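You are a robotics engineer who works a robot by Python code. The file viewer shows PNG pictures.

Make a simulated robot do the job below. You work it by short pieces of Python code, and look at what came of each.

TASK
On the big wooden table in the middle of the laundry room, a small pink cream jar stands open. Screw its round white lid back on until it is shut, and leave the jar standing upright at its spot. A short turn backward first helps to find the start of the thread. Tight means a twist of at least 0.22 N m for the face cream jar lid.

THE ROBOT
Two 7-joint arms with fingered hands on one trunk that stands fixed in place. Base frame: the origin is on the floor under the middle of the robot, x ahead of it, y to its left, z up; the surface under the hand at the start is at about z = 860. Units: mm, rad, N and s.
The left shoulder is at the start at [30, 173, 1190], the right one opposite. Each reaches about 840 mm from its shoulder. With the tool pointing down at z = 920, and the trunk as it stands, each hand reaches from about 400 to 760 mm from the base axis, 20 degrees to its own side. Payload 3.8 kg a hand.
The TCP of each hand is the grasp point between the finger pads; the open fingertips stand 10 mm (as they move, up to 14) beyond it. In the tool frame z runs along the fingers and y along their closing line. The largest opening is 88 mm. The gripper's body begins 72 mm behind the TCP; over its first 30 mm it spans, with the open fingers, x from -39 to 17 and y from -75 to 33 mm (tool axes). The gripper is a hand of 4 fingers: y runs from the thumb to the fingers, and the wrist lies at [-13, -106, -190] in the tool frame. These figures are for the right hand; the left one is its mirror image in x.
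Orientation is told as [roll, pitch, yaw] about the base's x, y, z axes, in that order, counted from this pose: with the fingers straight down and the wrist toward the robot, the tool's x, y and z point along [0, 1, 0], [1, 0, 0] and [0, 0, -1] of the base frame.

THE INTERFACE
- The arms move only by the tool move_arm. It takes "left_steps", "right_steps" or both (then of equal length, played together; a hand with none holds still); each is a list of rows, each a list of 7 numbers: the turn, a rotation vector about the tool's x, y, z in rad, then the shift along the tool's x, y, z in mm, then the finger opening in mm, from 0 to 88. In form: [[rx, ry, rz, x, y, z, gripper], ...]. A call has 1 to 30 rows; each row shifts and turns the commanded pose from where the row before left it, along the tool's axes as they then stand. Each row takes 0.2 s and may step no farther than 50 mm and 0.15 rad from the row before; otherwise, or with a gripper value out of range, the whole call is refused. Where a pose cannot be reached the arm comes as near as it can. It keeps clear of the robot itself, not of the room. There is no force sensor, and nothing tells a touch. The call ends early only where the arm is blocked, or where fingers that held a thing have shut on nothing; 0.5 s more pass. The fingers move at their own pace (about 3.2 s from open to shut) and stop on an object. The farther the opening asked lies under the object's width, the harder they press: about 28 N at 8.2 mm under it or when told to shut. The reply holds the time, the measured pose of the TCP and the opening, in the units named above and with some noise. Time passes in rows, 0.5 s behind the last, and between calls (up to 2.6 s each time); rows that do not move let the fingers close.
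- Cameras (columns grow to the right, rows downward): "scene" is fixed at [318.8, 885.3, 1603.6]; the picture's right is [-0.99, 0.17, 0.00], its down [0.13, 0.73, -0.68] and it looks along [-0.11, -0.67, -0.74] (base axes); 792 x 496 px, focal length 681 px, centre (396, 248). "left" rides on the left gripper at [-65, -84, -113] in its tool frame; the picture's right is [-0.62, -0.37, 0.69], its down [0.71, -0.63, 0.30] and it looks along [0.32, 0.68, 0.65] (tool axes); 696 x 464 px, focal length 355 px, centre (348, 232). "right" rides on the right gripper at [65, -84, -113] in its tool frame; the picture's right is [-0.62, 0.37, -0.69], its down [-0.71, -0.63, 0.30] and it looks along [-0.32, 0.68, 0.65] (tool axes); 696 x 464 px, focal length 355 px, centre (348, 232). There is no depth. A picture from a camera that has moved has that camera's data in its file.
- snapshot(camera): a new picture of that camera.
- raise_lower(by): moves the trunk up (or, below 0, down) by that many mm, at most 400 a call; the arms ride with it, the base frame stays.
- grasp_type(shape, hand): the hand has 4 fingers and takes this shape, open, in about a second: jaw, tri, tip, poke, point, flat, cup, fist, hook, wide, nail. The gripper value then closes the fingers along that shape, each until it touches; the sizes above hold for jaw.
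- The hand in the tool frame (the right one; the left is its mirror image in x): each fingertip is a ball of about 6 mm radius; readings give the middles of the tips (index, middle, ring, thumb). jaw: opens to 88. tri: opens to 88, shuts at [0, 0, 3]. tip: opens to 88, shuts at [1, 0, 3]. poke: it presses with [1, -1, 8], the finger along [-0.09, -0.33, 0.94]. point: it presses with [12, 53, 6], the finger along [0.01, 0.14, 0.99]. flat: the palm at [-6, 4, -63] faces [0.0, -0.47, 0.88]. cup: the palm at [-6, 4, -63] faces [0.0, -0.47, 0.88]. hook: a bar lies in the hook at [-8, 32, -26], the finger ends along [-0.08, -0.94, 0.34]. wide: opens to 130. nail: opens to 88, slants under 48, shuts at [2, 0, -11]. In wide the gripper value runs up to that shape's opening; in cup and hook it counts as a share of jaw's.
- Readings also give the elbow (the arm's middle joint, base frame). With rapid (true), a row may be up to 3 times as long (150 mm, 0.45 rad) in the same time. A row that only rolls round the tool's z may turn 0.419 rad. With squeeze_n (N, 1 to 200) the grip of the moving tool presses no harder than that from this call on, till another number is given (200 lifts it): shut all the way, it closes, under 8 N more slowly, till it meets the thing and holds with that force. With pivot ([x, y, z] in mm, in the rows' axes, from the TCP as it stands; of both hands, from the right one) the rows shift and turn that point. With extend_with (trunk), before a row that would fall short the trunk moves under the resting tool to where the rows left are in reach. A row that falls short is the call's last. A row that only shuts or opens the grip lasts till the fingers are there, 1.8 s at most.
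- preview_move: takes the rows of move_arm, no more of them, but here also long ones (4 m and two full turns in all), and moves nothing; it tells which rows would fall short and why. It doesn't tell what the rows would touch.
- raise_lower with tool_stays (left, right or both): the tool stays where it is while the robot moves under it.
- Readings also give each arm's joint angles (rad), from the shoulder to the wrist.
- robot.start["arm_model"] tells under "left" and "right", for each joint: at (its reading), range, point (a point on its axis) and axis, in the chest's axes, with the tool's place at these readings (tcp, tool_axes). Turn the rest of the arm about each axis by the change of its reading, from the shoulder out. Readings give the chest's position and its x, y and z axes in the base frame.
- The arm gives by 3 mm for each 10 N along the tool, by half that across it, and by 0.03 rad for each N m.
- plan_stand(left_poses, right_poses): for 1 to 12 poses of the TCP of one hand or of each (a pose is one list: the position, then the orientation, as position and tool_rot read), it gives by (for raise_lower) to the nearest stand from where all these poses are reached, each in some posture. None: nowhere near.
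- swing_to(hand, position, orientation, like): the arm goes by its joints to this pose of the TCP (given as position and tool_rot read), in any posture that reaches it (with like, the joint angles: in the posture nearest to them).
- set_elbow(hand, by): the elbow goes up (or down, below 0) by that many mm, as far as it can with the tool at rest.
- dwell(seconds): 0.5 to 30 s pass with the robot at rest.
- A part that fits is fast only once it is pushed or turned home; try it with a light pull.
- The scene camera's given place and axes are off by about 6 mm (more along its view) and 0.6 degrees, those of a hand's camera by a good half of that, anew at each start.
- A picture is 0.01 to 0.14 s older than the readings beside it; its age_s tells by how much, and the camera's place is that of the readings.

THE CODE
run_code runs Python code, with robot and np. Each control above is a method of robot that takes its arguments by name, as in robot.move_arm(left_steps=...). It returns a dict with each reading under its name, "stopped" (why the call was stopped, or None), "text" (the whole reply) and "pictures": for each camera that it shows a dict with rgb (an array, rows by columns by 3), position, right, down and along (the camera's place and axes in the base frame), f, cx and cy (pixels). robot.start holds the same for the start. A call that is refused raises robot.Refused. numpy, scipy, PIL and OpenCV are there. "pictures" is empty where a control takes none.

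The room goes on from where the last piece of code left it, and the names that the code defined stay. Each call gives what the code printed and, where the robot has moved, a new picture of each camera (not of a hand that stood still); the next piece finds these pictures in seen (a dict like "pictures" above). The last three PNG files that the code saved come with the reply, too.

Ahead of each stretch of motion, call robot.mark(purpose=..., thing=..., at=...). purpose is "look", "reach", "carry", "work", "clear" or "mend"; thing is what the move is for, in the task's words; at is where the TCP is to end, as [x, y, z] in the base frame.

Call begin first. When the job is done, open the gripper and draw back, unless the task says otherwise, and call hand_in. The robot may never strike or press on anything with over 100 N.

Request:
begin()

```text
The code runs in /workdir/runs/start0.
time_s: 0.0
left_position: [38.8, 545.0, 1081.9]
left_tool_rot: [0.0, 0.0, 0.002]
left_opening: 87.6
left_shape: jaw
left_fingertips: [[-5.7, 49.3, 2.3], [8.7, 50.2, 3.0], [23.0, 49.6, -0.4], [-0.3, -50.3, 0.3]]
left_joint angles: [1.744, 0.103, -0.122, 1.962, 0.827, 1.127, -2.374]
left_elbow: [13.9, 344.4, 1467.1]
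right_position: [583.1, 73.0, 1069.9]
right_tool_rot: [0.0, 0.001, 0.001]
right_opening: 87.4
right_shape: jaw
right_fingertips: [[5.0, 49.1, 2.6], [-9.4, 49.6, 2.6], [-22.8, 50.0, -0.2], [0.7, -50.1, 0.4]]
right_joint angles: [-0.497, 0.904, 0.002, 1.457, -1.138, 0.621, 1.293]
right_elbow: [272.9, -106.7, 1394.2]
trunk travel left (down, up): [-197.0, 393.0]
chest position: [-0.1, -0.3, 1189.4]
chest axes: [[1.0, 0.0, -0.0002], [0.0, 1.0, -0.0002], [0.0002, 0.0002, 1.0]]
at 0 s; pictures: scene, right, left
```

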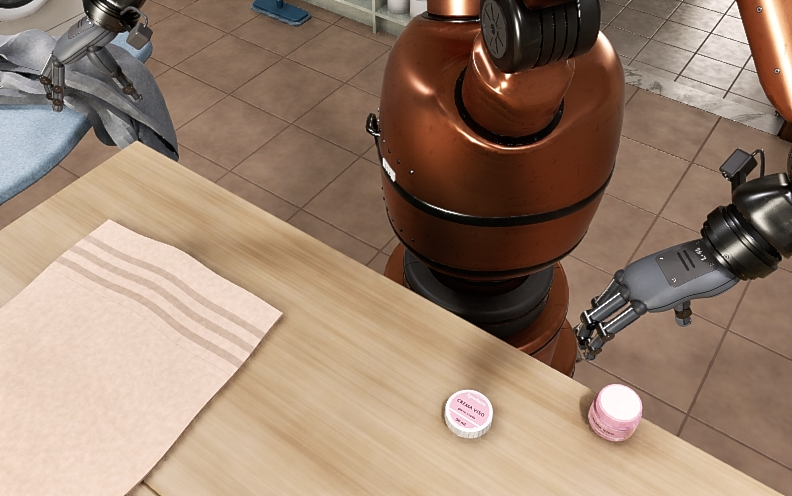

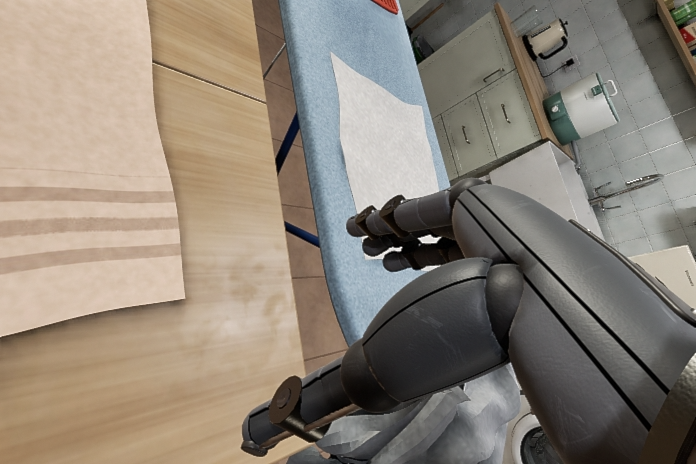

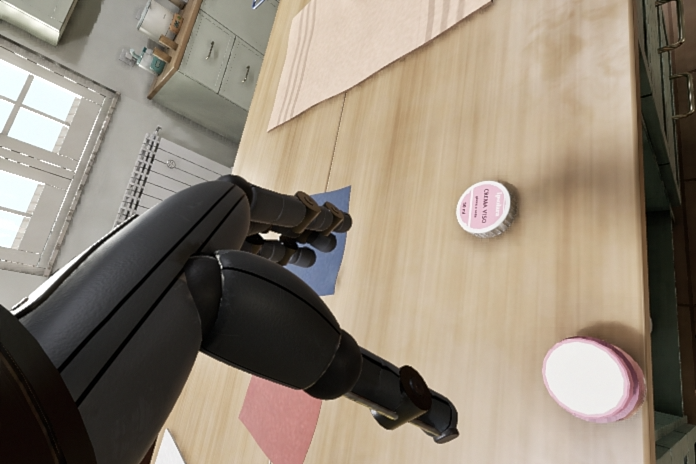

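```python
import json
from PIL import Image
s=robot.start
print(s.keys())
for k,v in s.items():
    if k not in('pictures','text'): print(k, v)
for c,p in s['pictures'].items():
    print(c,{k:(v if k!='rgb' else v.shape) for k,v in p.items()})
def crop(p,box,sc,name):
    im=Image.fromarray(np.asarray(p['rgb']).astype(np.uint8)).crop(box)
    im=im.resize((im.width*sc,im.height*sc),Image.BICUBIC); im.save(name)
crop(s['pictures']['scene'],(420,350,680,470),5,'a.png')
crop(s['pictures']['left'],(430,160,696,440),4,'b.png')
```

```text
dict_keys(['stopped', 'text', 'time_s', 'left_position', 'left_tool_rot', 'left_opening', 'left_shape', 'left_fingertips', 'left_joint angles', 'left_elbow', 'right_position', 'right_tool_rot', 'right_opening', 'right_shape', 'right_fingertips', 'right_joint angles', 'right_elbow', 'trunk travel left (down, up)', 'chest position', 'chest axes', 'pictures', 'arm_model'])
stopped None
time_s 0.0
left_position [38.8, 545.0, 1081.9]
left_tool_rot [0.0, 0.0, 0.002]
left_opening 87.6
left_shape jaw
left_fingertips [[-5.7, 49.3, 2.3], [8.7, 50.2, 3.0], [23.0, 49.6, -0.4], [-0.3, -50.3, 0.3]]
left_joint angles [1.744, 0.103, -0.122, 1.962, 0.827, 1.127, -2.374]
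left_elbow [13.9, 344.4, 1467.1]
right_position [583.1, 73.0, 1069.9]
right_tool_rot [0.0, 0.001, 0.001]
right_opening 87.4
right_shape jaw
right_fingertips [[5.0, 49.1, 2.6], [-9.4, 49.6, 2.6], [-22.8, 50.0, -0.2], [0.7, -50.1, 0.4]]
right_joint angles [-0.497, 0.904, 0.002, 1.457, -1.138, 0.621, 1.293]
right_elbow [272.9, -106.7, 1394.2]
trunk travel left (down, up) [-197.0, 393.0]
chest position [-0.1, -0.3, 1189.4]
chest axes [[1.0, 0.0, -0.0002], [0.0, 1.0, -0.0002], [0.0002, 0.0002, 1.0]]
arm_model {'left': {'at': [1.74376, 0.10263, -0.122, 1.96227, 0.82659, 1.12801, -2.37347], 'range': [[-2.25147, 2.25147], [-1.46608, 2.05949], [-2.56563, 2.56563], [0.03491, 2.56563], [-2.86234, 2.86234], [-2.00713, 2.00713], [-3.00197, 3.00197]], 'point': [[29.8, 119.0, -148.3], [29.8, 173.2, 0.3], [28.1, 215.4, 87.3], [13.8, 344.2, 275.5], [-15.6, 429.9, 229.5], [-68.4, 557.0, 81.1], [-26.3, 557.0, 25.2]], 'axis': [[-0.0002, 0.3427, 0.9394], [-0.9851, -0.1617, 0.0588], [0.0178, -0.4357, -0.8999], [-0.957, -0.2682, 0.111], [0.261, -0.6279, 0.7332], [-0.5549, -0.7191, -0.4184], [-0.6019, -0.0002, 0.7986]], 'slides': [False, False, False, False, False, False, False], 'tcp': [37.5, 544.4, -108.7], 'tool_axes': [[0.0, 1.0, 0.0002], [1.0, 0.0, 0.0001], [0.0001, 0.0002, -1.0]]}, 'right': {'at': [-0.49829, 0.90391, 0.00087, 1.45822, -1.13813, 0.62186, 1.29242], 'range': [[-2.25147, 2.25147], [-1.46608, 2.05949], [-2.56563, 2.56563], [0.03491, 2.56563], [-2.86234, 2.86234], [-2.00713, 2.00713], [-3.00197, 3.00197]], 'point': [[29.8, -119.4, -148.3], [29.8, -173.6, 0.2], [96.5, -160.1, 68.9], [271.5, -108.9, 206.6], [352.5, -52.8, 181.5], [477.4, 60.6, 69.7], [519.5, 60.6, 13.8]], 'axis': [[0.0002, 0.3431, -0.9393], [-0.4779, 0.8251, 0.3013], [0.6901, 0.1405, 0.71], [-0.4785, 0.8246, 0.3019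], [0.6171, 0.5603, -0.5525], [-0.7678, 0.275, -0.5788], [0.602, 0.0002, -0.7985]], 'slides': [False, False, False, False, False, False, False], 'tcp': [583.3, 73.3, -120.1], 'tool_axes': [[0.0, 1.0, 0.0003], [1.0, 0.0, 0.0002], [0.0002, 0.0003, -1.0]]}}
scene {'position': array([ 318.8,  885.3, 1603.6]), 'right': array([-0.9854,  0.17  ,  0.    ]), 'down': array([ 0.1254,  0.7265, -0.6756]), 'along': array([-0.1149, -0.6657, -0.7373]), 'f': 681.4, 'cx': 396.0, 'cy': 248.0, 'age_s': 0.105, 'rgb': (496, 792, 3)}
right {'position': array([ 499.7,  138.8, 1182.5]), 'right': array([ 0.3691, -0.6187,  0.6935]), 'down': array([-0.6298, -0.7152, -0.3029]), 'along': array([ 0.6835, -0.3249, -0.6536]), 'f': 355.0, 'cx': 348.0, 'cy': 232.0, 'age_s': 0.105, 'rgb': (464, 696, 3)}
left {'position': array([ -46.1,  479. , 1192.6]), 'right': array([-0.3689, -0.6197, -0.6928]), 'down': array([-0.6301,  0.7147, -0.3036]), 'along': array([ 0.6832,  0.3245, -0.6542]), 'f': 355.0, 'cx': 348.0, 'cy': 232.0, 'age_s': 0.116, 'rgb': (464, 696, 3)}
at 0 s; pictures: a.png, b.png
```

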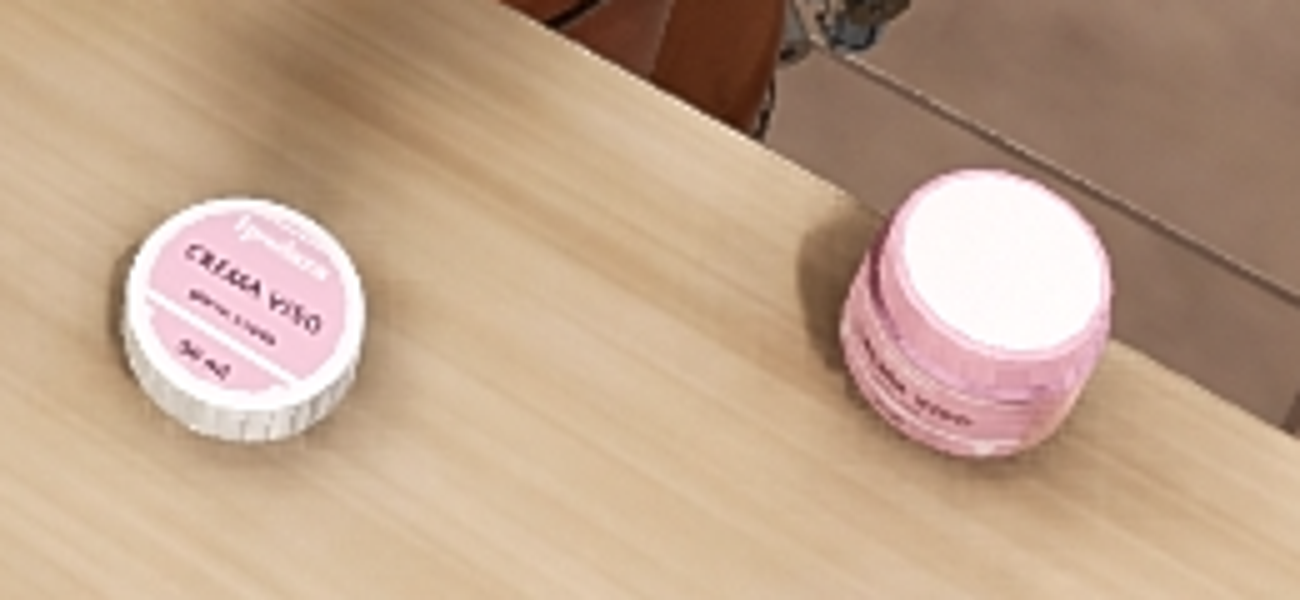

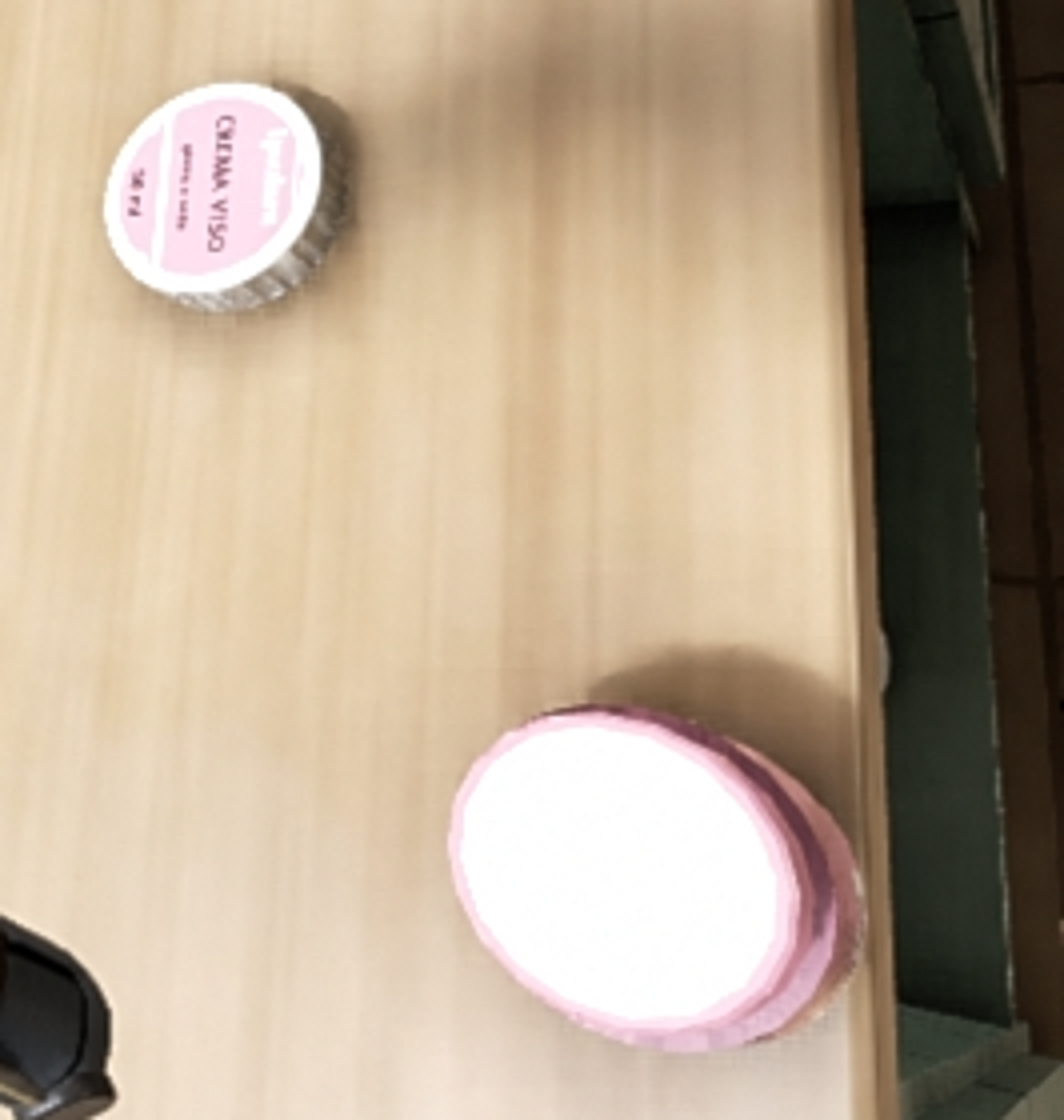

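```python
def ray(p,u,v):
    d=np.array(p['along'])+np.array(p['right'])*(u-p['cx'])/p['f']+np.array(p['down'])*(v-p['cy'])/p['f']
    return np.array(p['position'],float),d/np.linalg.norm(d)
def tri(*obs):
    A=np.zeros((3,3));b=np.zeros(3)
    R=[ray(*o) for o in obs]
    for o,d in R:
        M=np.eye(3)-np.outer(d,d);A+=M;b+=M@o
    x=np.linalg.solve(A,b)
    return x,[round(float(np.linalg.norm(np.cross(x-o,d))),2) for o,d in R]
def onz(p,u,v,z):
    o,d=ray(p,u,v);return o+d*(z-o[2])/d[2]
def proj(p,X):
    X=np.asarray(X,float)-np.array(p['position'])
    z=X@np.array(p['along'])
    return np.stack([p['cx']+p['f']*(X@np.array(p['right']))/z,p['cy']+p['f']*(X@np.array(p['down']))/z],-1)
S0=s['pictures']['scene'];L0=s['pictures']['left'];R0=s['pictures']['right']
print('lid',tri((S0,468.8,410.8),(L0,483.3,207)))
print('jar',tri((S0,620,403),(L0,586.5,377.5)))
print('towel corner',tri((S0,283,314),(L0,493,2)))
print('towel corner',tri((S0,108,219),(R0,185,299)))
for uv in [(137,141),(400,285),(580,383),(765,495),(0,229)]: print(uv,onz(S0,*uv,860))
for uv in [(632,0),(645,300),(648,460)]: print(uv,onz(L0,*uv,860))
Image.fromarray(S0['rgb']).resize((1584,992),Image.BICUBIC).save('a.png')
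```

```text
lid (array([164.34839158, 494.83843432, 868.08084374]), [2.68, 2.68])
jar (array([ -5.77995913, 529.26167115, 894.01808113]), [2.96, 2.96])
towel corner (array([375.43177692, 304.85548501, 859.39682722]), [1.91, 1.91])
towel corner (array([624.90793242,  84.36126253, 864.21803223]), [2.8, 2.8])
(137, 141) [ 601.48430537 -109.44712068  860.        ]
(400, 285) [209.39516674 284.59302469 860.        ]
(580, 383) [ 14.80019478 479.11442858 860.        ]
(765, 495) [-137.77066234  650.38534914  860.        ]
(0, 229) [788.96957026  73.08806535 860.        ]
(632, 0) [217.29256684 268.79944551 860.        ]
(645, 300) [ 19.25712257 464.31243417 860.        ]
(648, 460) [-53.80391088 539.23682748 860.        ]
at 0 s; pictures: a.png
```

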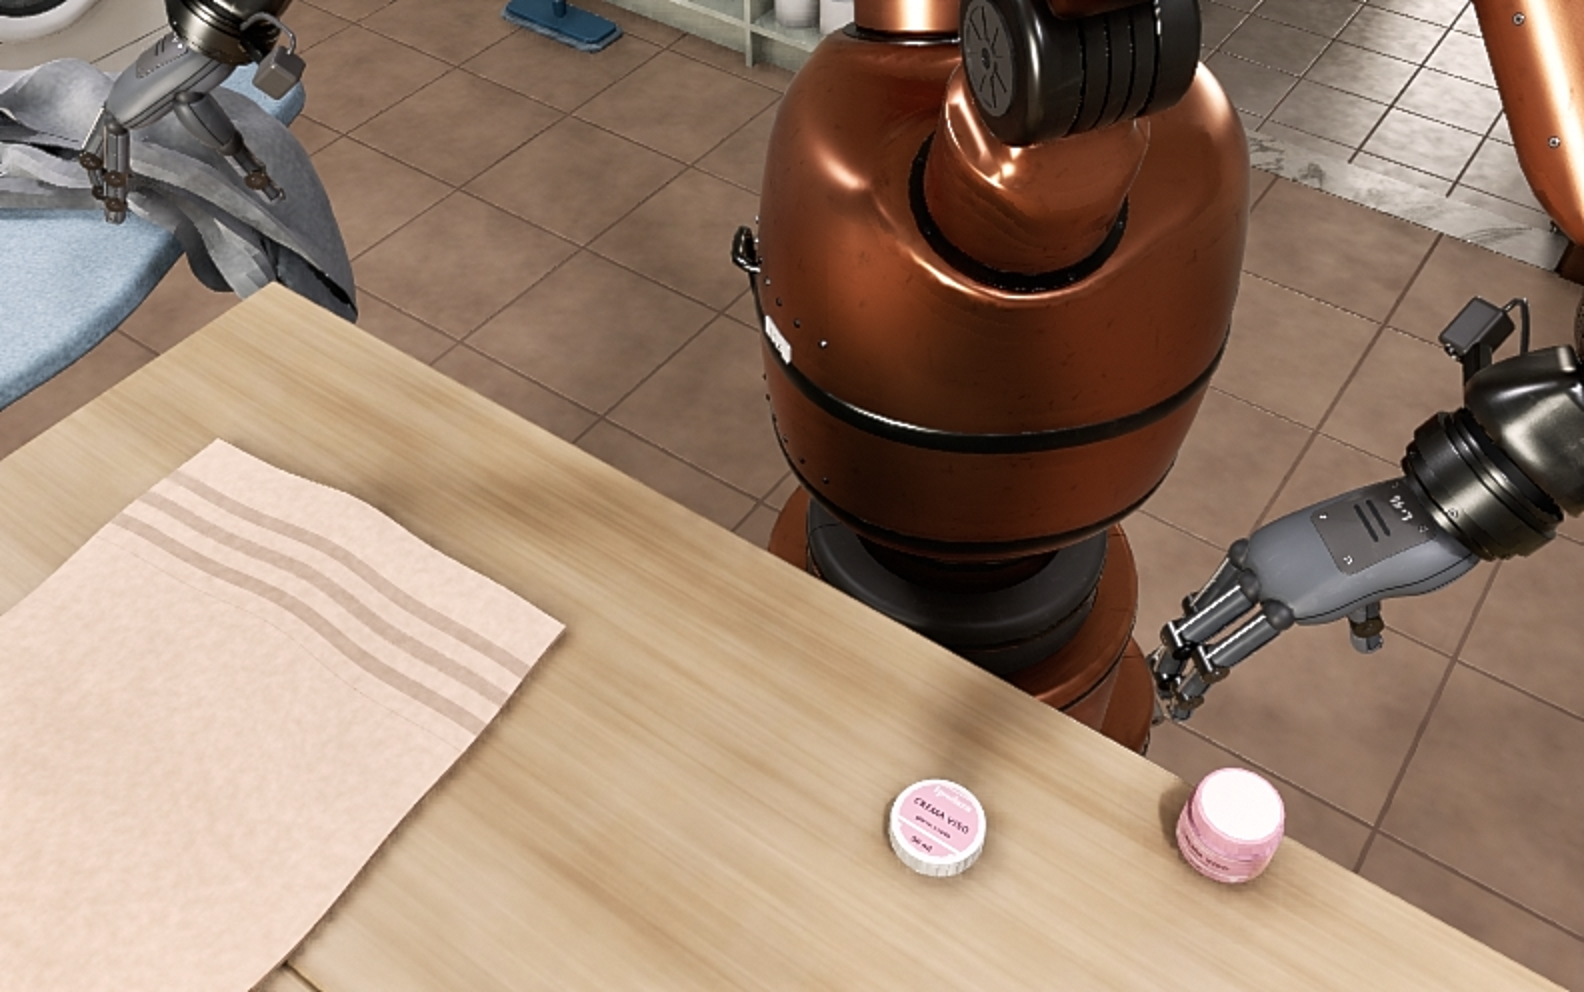

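```python
from scipy.spatial.transform import Rotation as Ro
B0=np.array([[0,1,0],[1,0,0],[0,0,-1.]]).T
def Rm(rpy): return Ro.from_euler('xyz',rpy).as_matrix()@B0
def rpy(R): return Ro.from_matrix(R@B0.T).as_euler('xyz')
for name,P in [('lid',[164,495,872]),('jar',[-6,529,905])]:
  for yaw in [0.6,0.9,1.2,1.5,1.8,2.1]:
    try:
        r=robot.plan_stand(right_poses=[P+[0,0,yaw]])
        print(name,yaw,r['text'])
    except Exception as e: print(name,yaw,'ERR',e)
```

```text
lid 0.6 by: None
lid 0.9 by: None
lid 1.2 by: -100.0
lid 1.5 by: -100.0
lid 1.8 by: None
lid 2.1 by: None
jar 0.6 by: None
jar 0.9 by: None
jar 1.2 by: None
jar 1.5 by: None
jar 1.8 by: None
jar 2.1 by: None
at 0 s; pictures: scene
```

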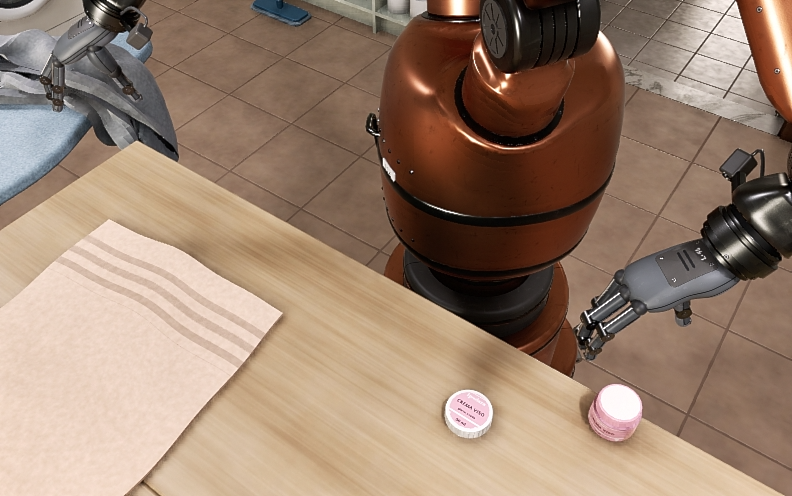

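```python
import cv2
def avg(cam,n=6):
    ps=[robot.snapshot(camera=cam)['pictures'][cam] for _ in range(n)]
    p=dict(ps[-1]); p['rgb']=np.mean([q['rgb'].astype(float) for q in ps],0)
    for k in('position','right','down','along'): p[k]=np.mean([q[k] for q in ps],0)
    return p
S0=avg('scene');L0=avg('left');R0=avg('right')
print(L0['position'],L0['along'])
crop(S0,(575,370,655,455),12,'a.png')
crop(L0,(530,320,665,435),8,'b.png')
crop(L0,(445,170,530,250),12,'c.png')
r=robot.snapshot(camera='scene');print(r['text'])
```

```text
[ -46.1  479.  1192.6] [ 0.6832  0.3245 -0.6542]
taken
at 0 s; pictures: a.png, b.png, c.png
```

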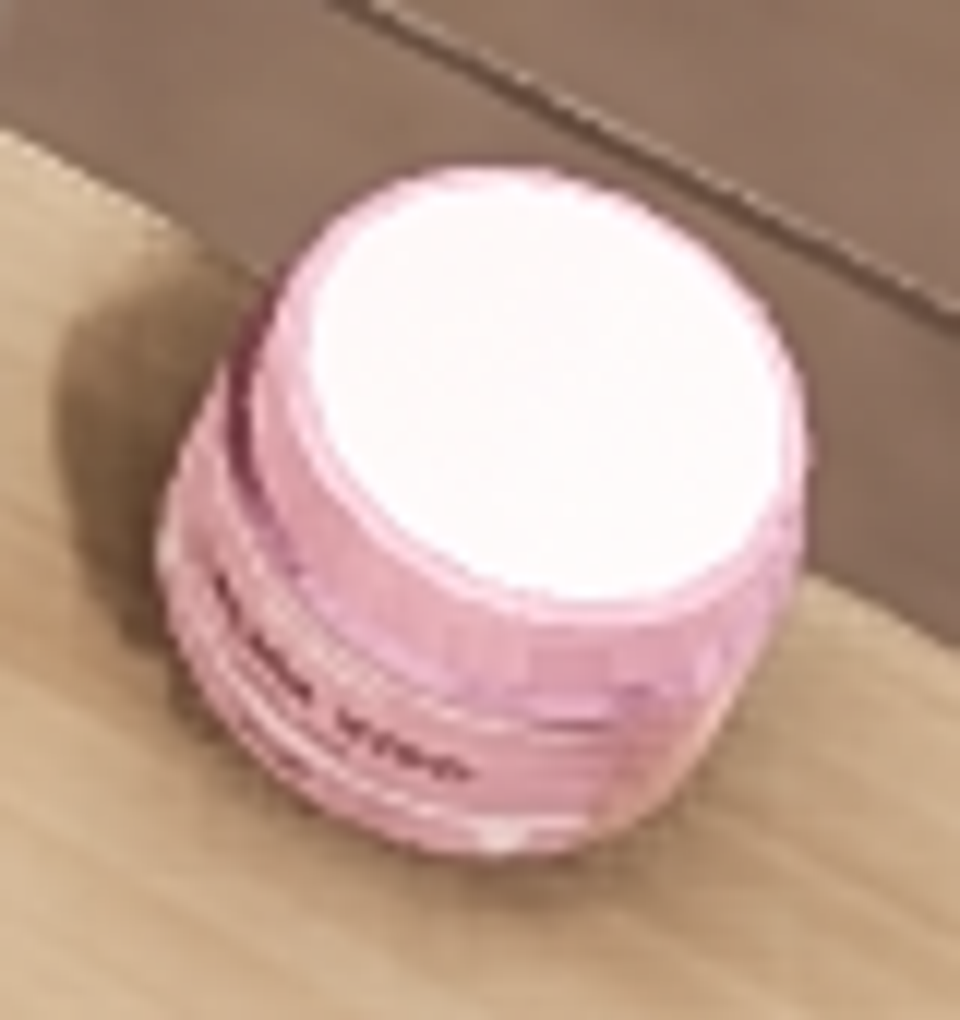

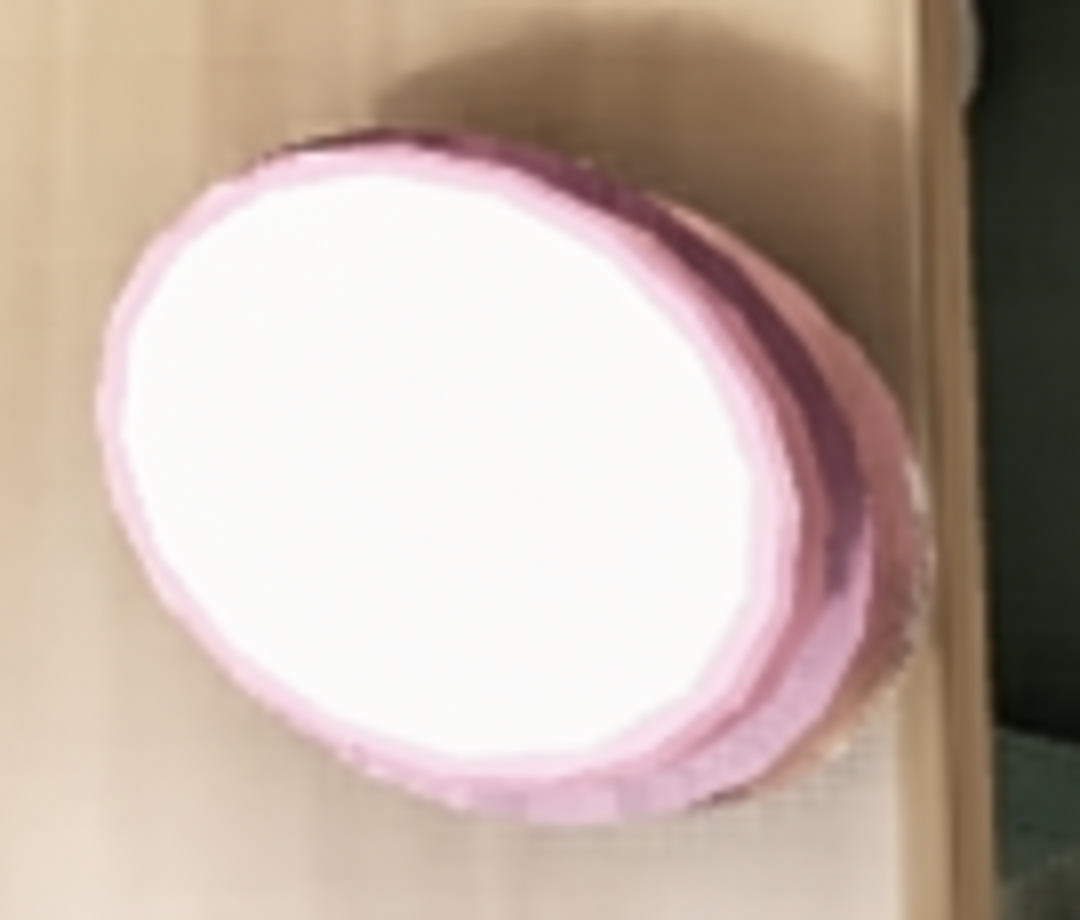

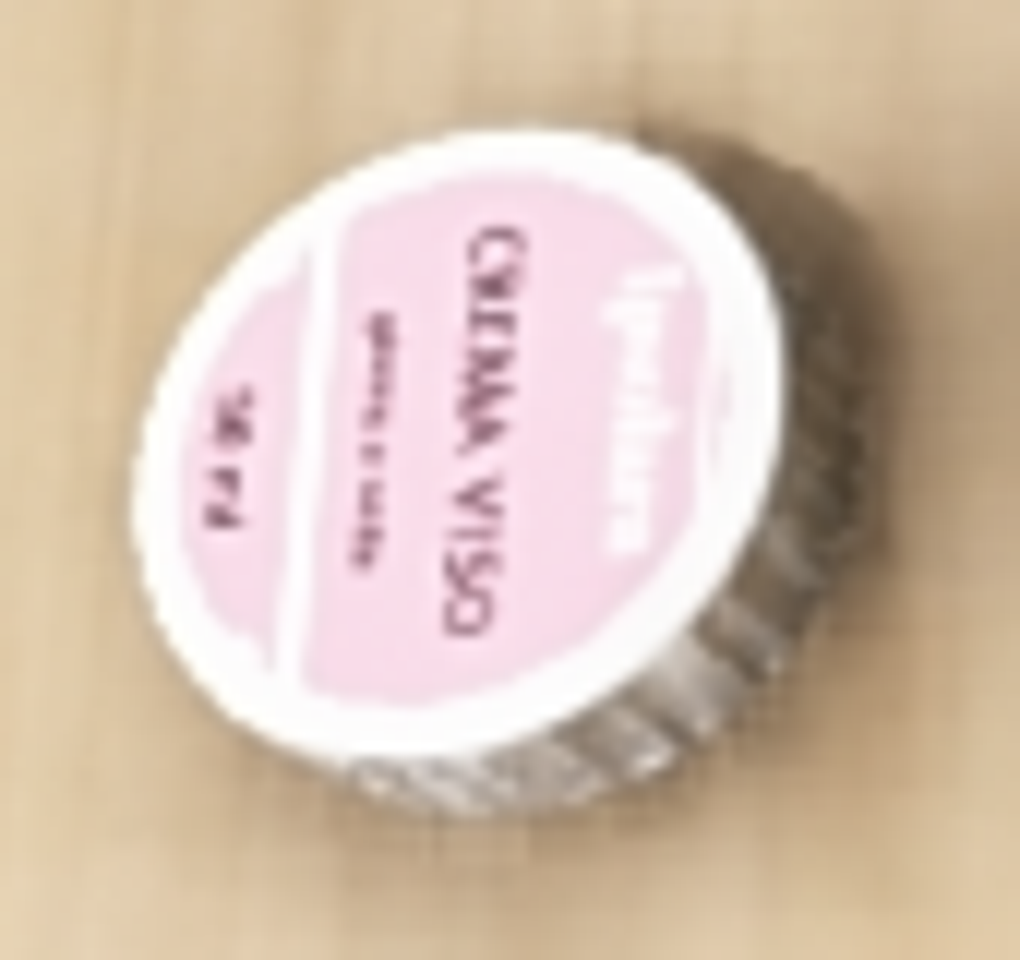

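```python
from PIL import ImageDraw
def view(p,box,sc,name,pts=(),curves=(),gamma=1.0):
    a=(255*(np.asarray(p['rgb'],float)/255)**gamma).astype(np.uint8)
    im=Image.fromarray(a).crop(box)
    im=im.resize((im.width*sc,im.height*sc),Image.BICUBIC)
    d=ImageDraw.Draw(im)
    for X,r in pts:
        uv=(proj(p,X)-box[:2])*sc
        rr=r*p['f']/((np.array(X)-p['position'])@p['along'])*sc
        d.ellipse([uv[0]-rr,uv[1]-rr,uv[0]+rr,uv[1]+rr],outline=(0,255,0))
        d.ellipse([uv[0]-2,uv[1]-2,uv[0]+2,uv[1]+2],fill=(255,0,0))
    for C in curves:
        uv=(proj(p,C)-box[:2])*sc
        d.line([tuple(x) for x in uv],fill=(0,160,255))
    if name: im.save(name)
    return im
def tips(r,h):
    return np.array(r[h+'_position'])+np.array(r[h+'_fingertips'])@Rm(r[h+'_tool_rot']).T
a=view(S0,(20,20,170,130),6,None,[(x,6) for x in tips(s,'right')],gamma=.7)
b=view(S0,(560,270,710,380),6,None,[(x,6) for x in tips(s,'left')],gamma=.7)
im=Image.new('RGB',(1800,660));im.paste(a,(0,0));im.paste(b,(900,0));im.save('a.png')
view(L0,(260,170,480,460),4,'b.png',[(x,6) for x in tips(s,'left')],gamma=.6)
view(R0,(220,170,440,464),4,'c.png',[(x,6) for x in tips(s,'right')],gamma=.6)
```

```text
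at 0 s; pictures: a.png, b.png, c.png
```

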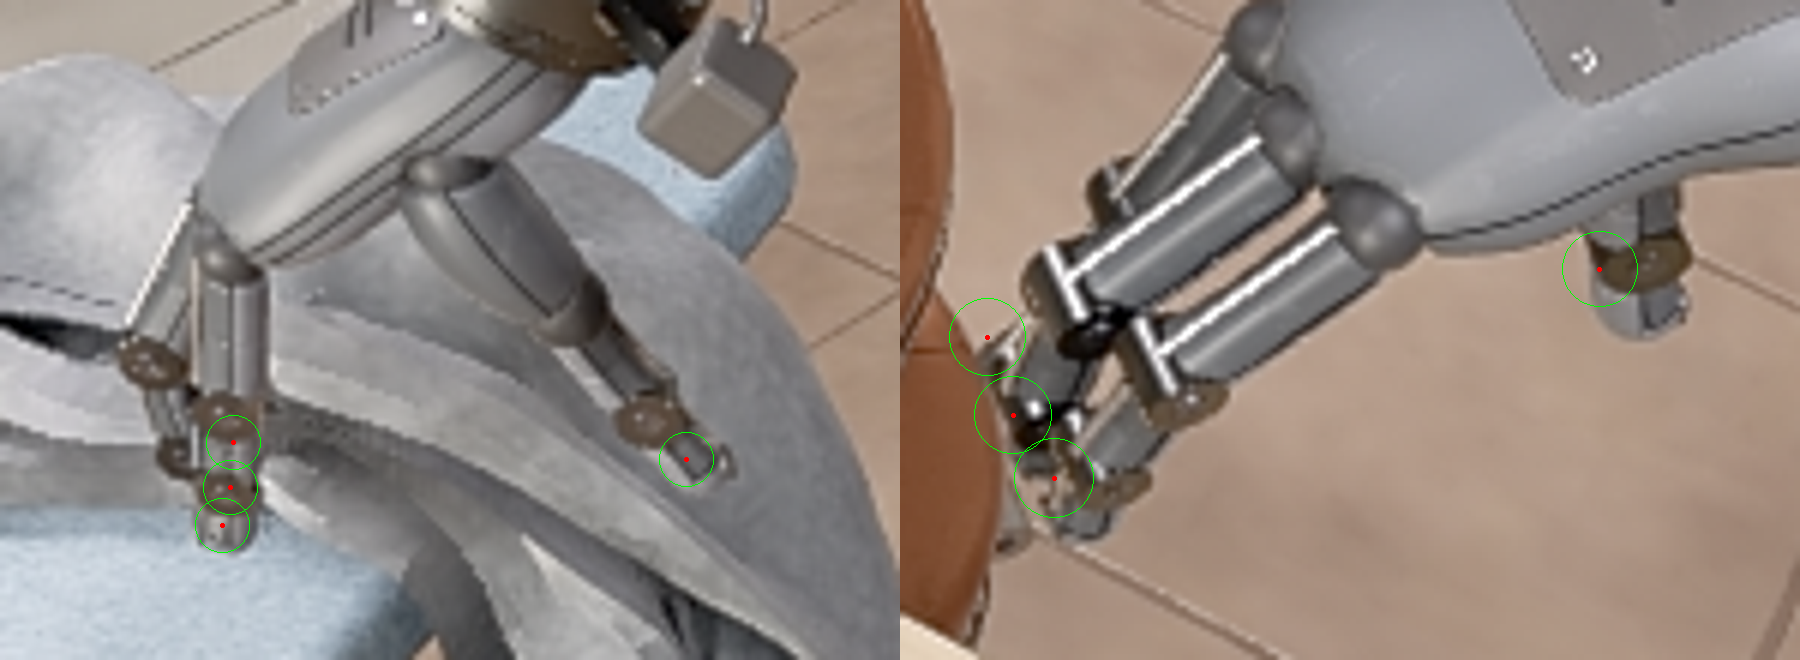

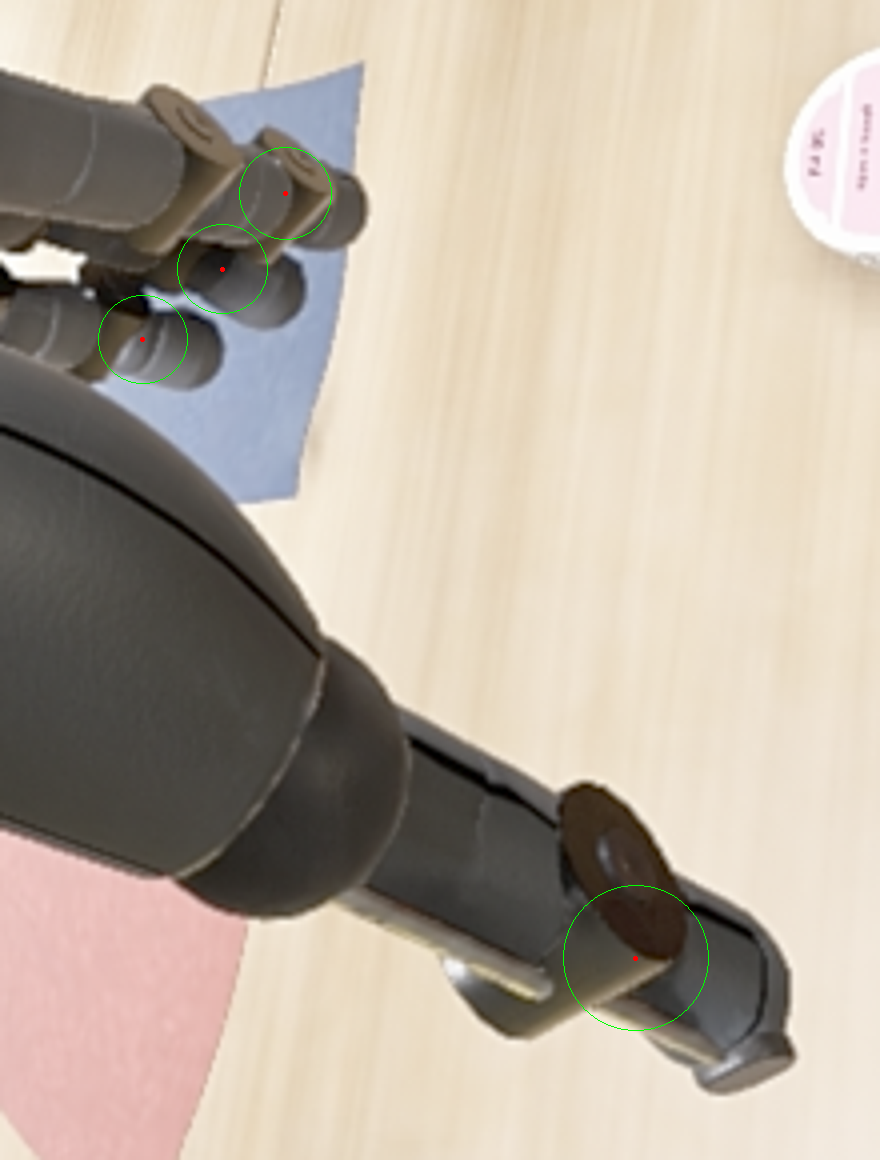

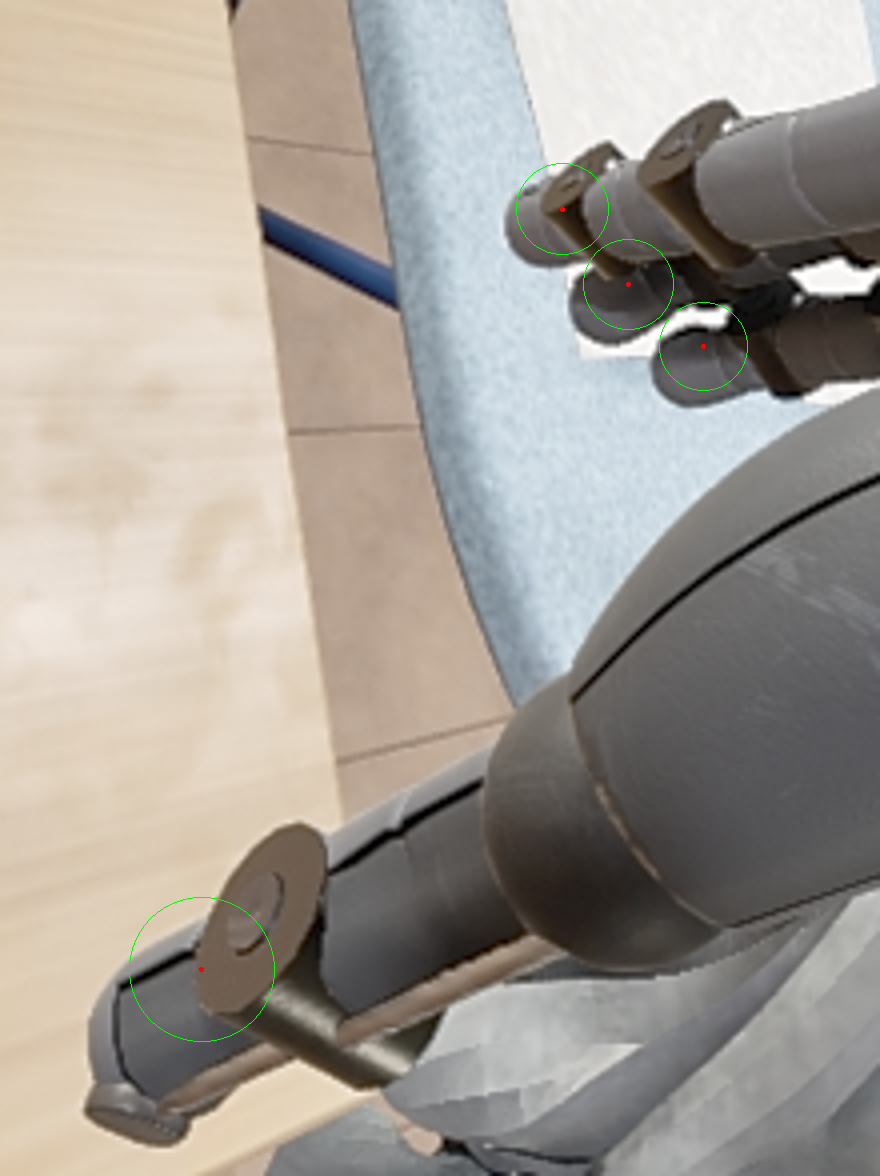

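```python
from scipy.optimize import least_squares
from scipy import ndimage as ni
def circ(c,r,n=72,R=np.eye(3)):
    t=np.linspace(0,2*np.pi,n);return np.array(c)+r*np.c_[np.cos(t),np.sin(t),0*t]@R.T
def contour(p,box,fn,th,sc=8):
    a=np.asarray(p['rgb'],np.float32)[box[1]:box[3],box[0]:box[2]]
    f=cv2.resize(fn(a).astype(np.float32),None,fx=sc,fy=sc,interpolation=cv2.INTER_CUBIC)
    cs,_=cv2.findContours((f>th).astype(np.uint8),cv2.RETR_EXTERNAL,cv2.CHAIN_APPROX_NONE)
    c=max(cs,key=cv2.contourArea)[:,0,:].astype(float)
    return (c[::len(c)//40]+.5)/sc+box[:2]
creamS=contour(S0,(598,383,642,422),lambda a:a.min(2),235)
creamL=contour(L0,(542,338,628,417),lambda a:a.min(2),235)
lidL=contour(L0,(445,170,530,250),lambda a:a[...,2],205)
lidS=contour(S0,(440,385,500,445),lambda a:a[...,2],215)
def fitc(p,uv,z):
    P=np.array([onz(p,u,v,z) for u,v in uv])[:,:2]
    r=least_squares(lambda x:np.linalg.norm(P-x[:2],axis=1)-x[2],[*P.mean(0),25],loss='soft_l1',f_scale=.3)
    return r.x.round(2),round(float(np.median(abs(r.fun))),2)
for z in(890,895,900,905): print(z,fitc(S0,creamS,z),fitc(L0,creamL,z))
for z in(865,870,875): print(z,fitc(S0,lidS,z),fitc(L0,lidL,z))
c=fitc(S0,creamS,900)[0]
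view(S0,(575,370,655,455),12,'a.png',curves=[circ([*c[:2],900],26),circ([*c[:2],886],26),circ([*c[:2],884],29.5),circ([*c[:2],858],28)])
c=fitc(L0,creamL,900)[0]
view(L0,(530,320,665,435),8,'b.png',curves=[circ([*c[:2],900],26),circ([*c[:2],886],26),circ([*c[:2],884],29.5),circ([*c[:2],858],28)])
c=fitc(S0,lidS,874)[0]
view(S0,(430,375,510,455),12,'c.png',curves=[circ([*c[:2],874],28),circ([*c[:2],858],28.5)])
```

```text
890 (array([-10.81, 528.38,  22.67]), 0.15) (array([ -1.38, 529.92,  23.1 ]), 0.09)
895 (array([ -8.5 , 530.88,  22.51]), 0.15) (array([ -2.12, 529.08,  22.71]), 0.08)
900 (array([ -6.19, 533.38,  22.35]), 0.15) (array([ -2.86, 528.24,  22.33]), 0.08)
905 (array([ -3.88, 535.88,  22.19]), 0.15) (array([ -3.6 , 527.4 ,  21.95]), 0.08)
865 (array([162.05, 495.82,  28.35]), 0.16) (array([169.88, 493.77,  28.78]), 0.11)
870 (array([163.11, 498.45,  28.15]), 0.16) (array([166.58, 493.55,  28.34]), 0.11)
875 (array([164.17, 501.09,  27.96]), 0.16) (array([163.29, 493.32,  27.9 ]), 0.11)
at 0 s; pictures: a.png, b.png, c.png
```

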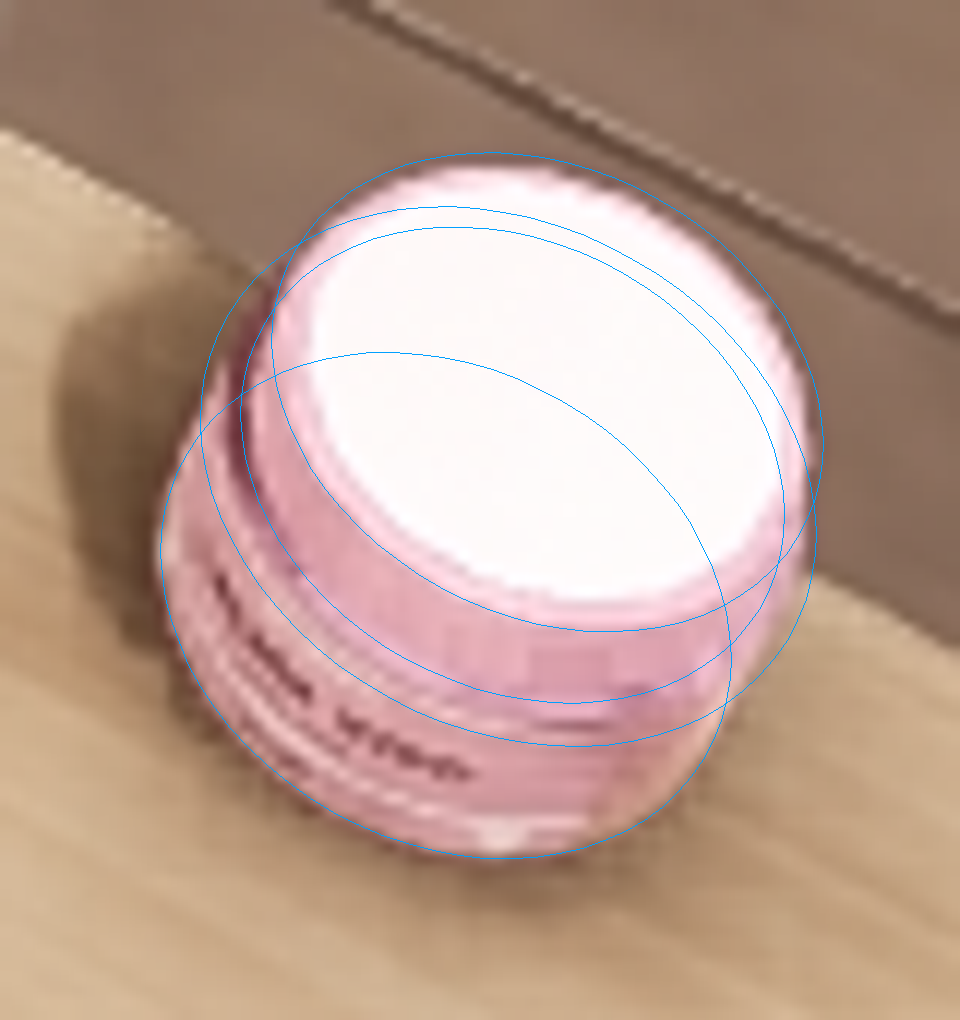

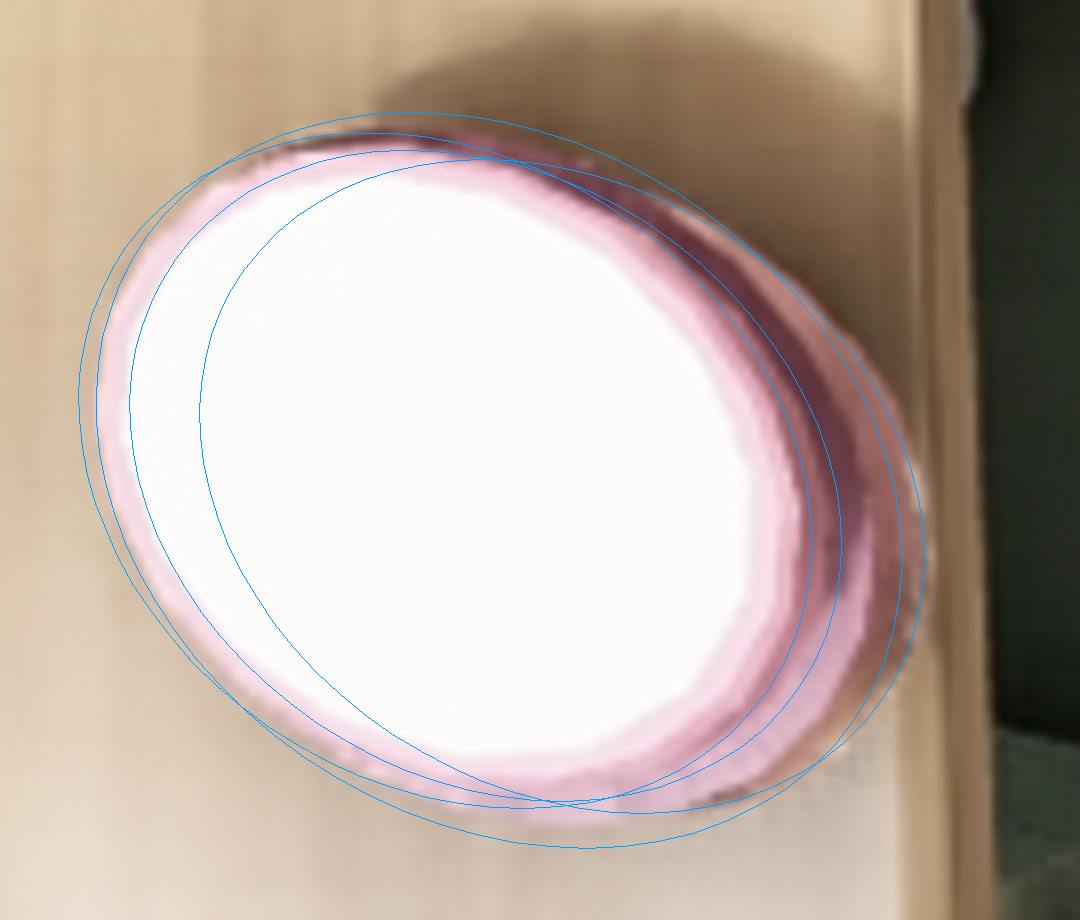

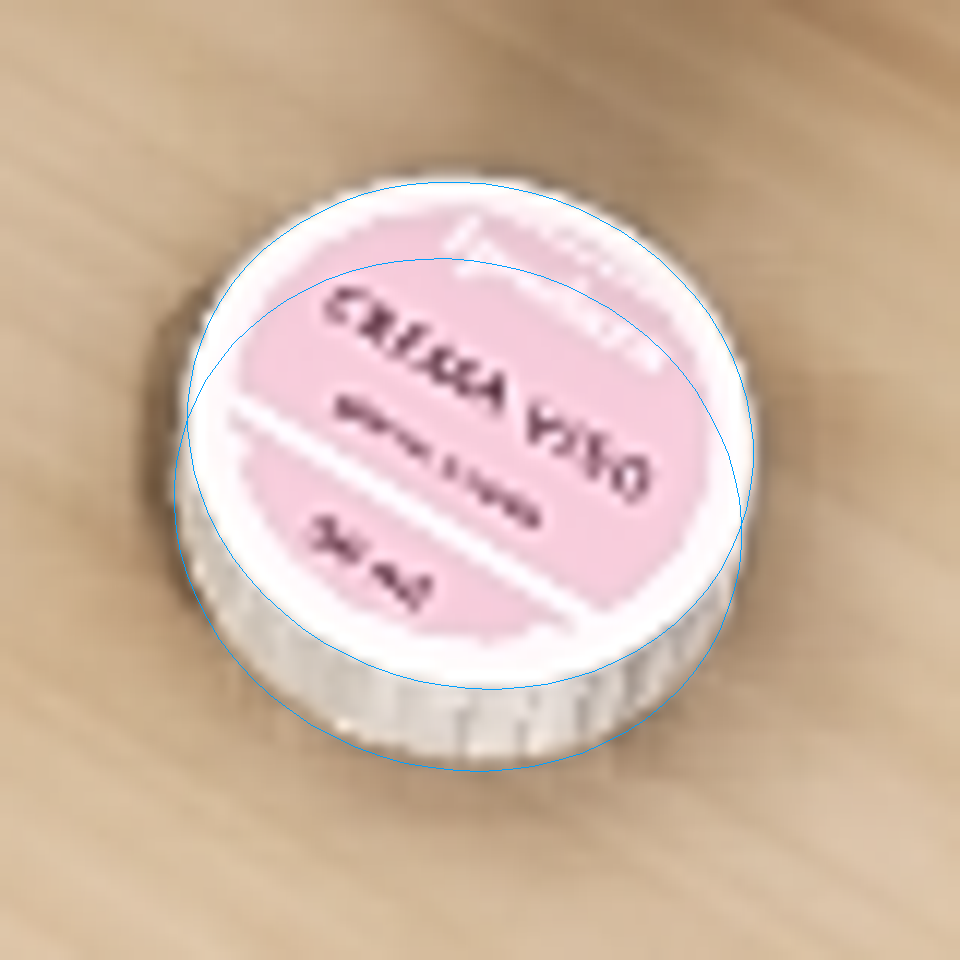

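```python
def row(p0,R0_,p1,R1,g):
    return [*Ro.from_matrix(R0_.T@R1).as_rotvec(),*(R0_.T@(np.array(p1,float)-p0)),g]
def rows(start,poses):
    p,R=start;out=[]
    for q,Q,g in poses:
        out.append([float(x) for x in row(np.array(p,float),R,q,Q,g)]);p,R=q,Q
    return out
cmd={h:(np.array(s[h+'_position']),Rm([0,0,0])) for h in('left','right')}
D=lambda y:Rm([0,0,y])
poses=[([164,495,940],D(1.5),80),([164,495,872],D(1.5),80),([164,495,930],D(1.8),56),([-4,529,930],D(2.6),56)]+[([-4,529,905],D(y),56) for y in np.arange(2.8,5.1,.2)]
r=robot.preview_move(left_steps=rows(cmd['left'],poses));print(r['text'])
poses=[([-4,529,905],D(y),56) for y in np.arange(0,-2.5,-.2)]
r=robot.preview_move(left_steps=rows(cmd['left'],poses));print(r['text']);print(r.keys())
```

```text
every row is in reach
left fingertips at the last pose, as now bent (base frame): [[4.0, 480.0, 902.0], [18.0, 483.0, 901.0], [31.0, 487.0, 904.0], [-19.0, 577.0, 903.0]]
every row is in reach
left fingertips at the last pose, as now bent (base frame): [[-45.0, 499.0, 902.0], [-36.0, 488.0, 901.0], [-26.0, 478.0, 904.0], [32.0, 562.0, 903.0]]
dict_keys(['stopped', 'text', 'every row is in reach', 'left fingertips at the last pose, as now bent (base frame)', 'pictures'])
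at 0 s; pictures: scene
```

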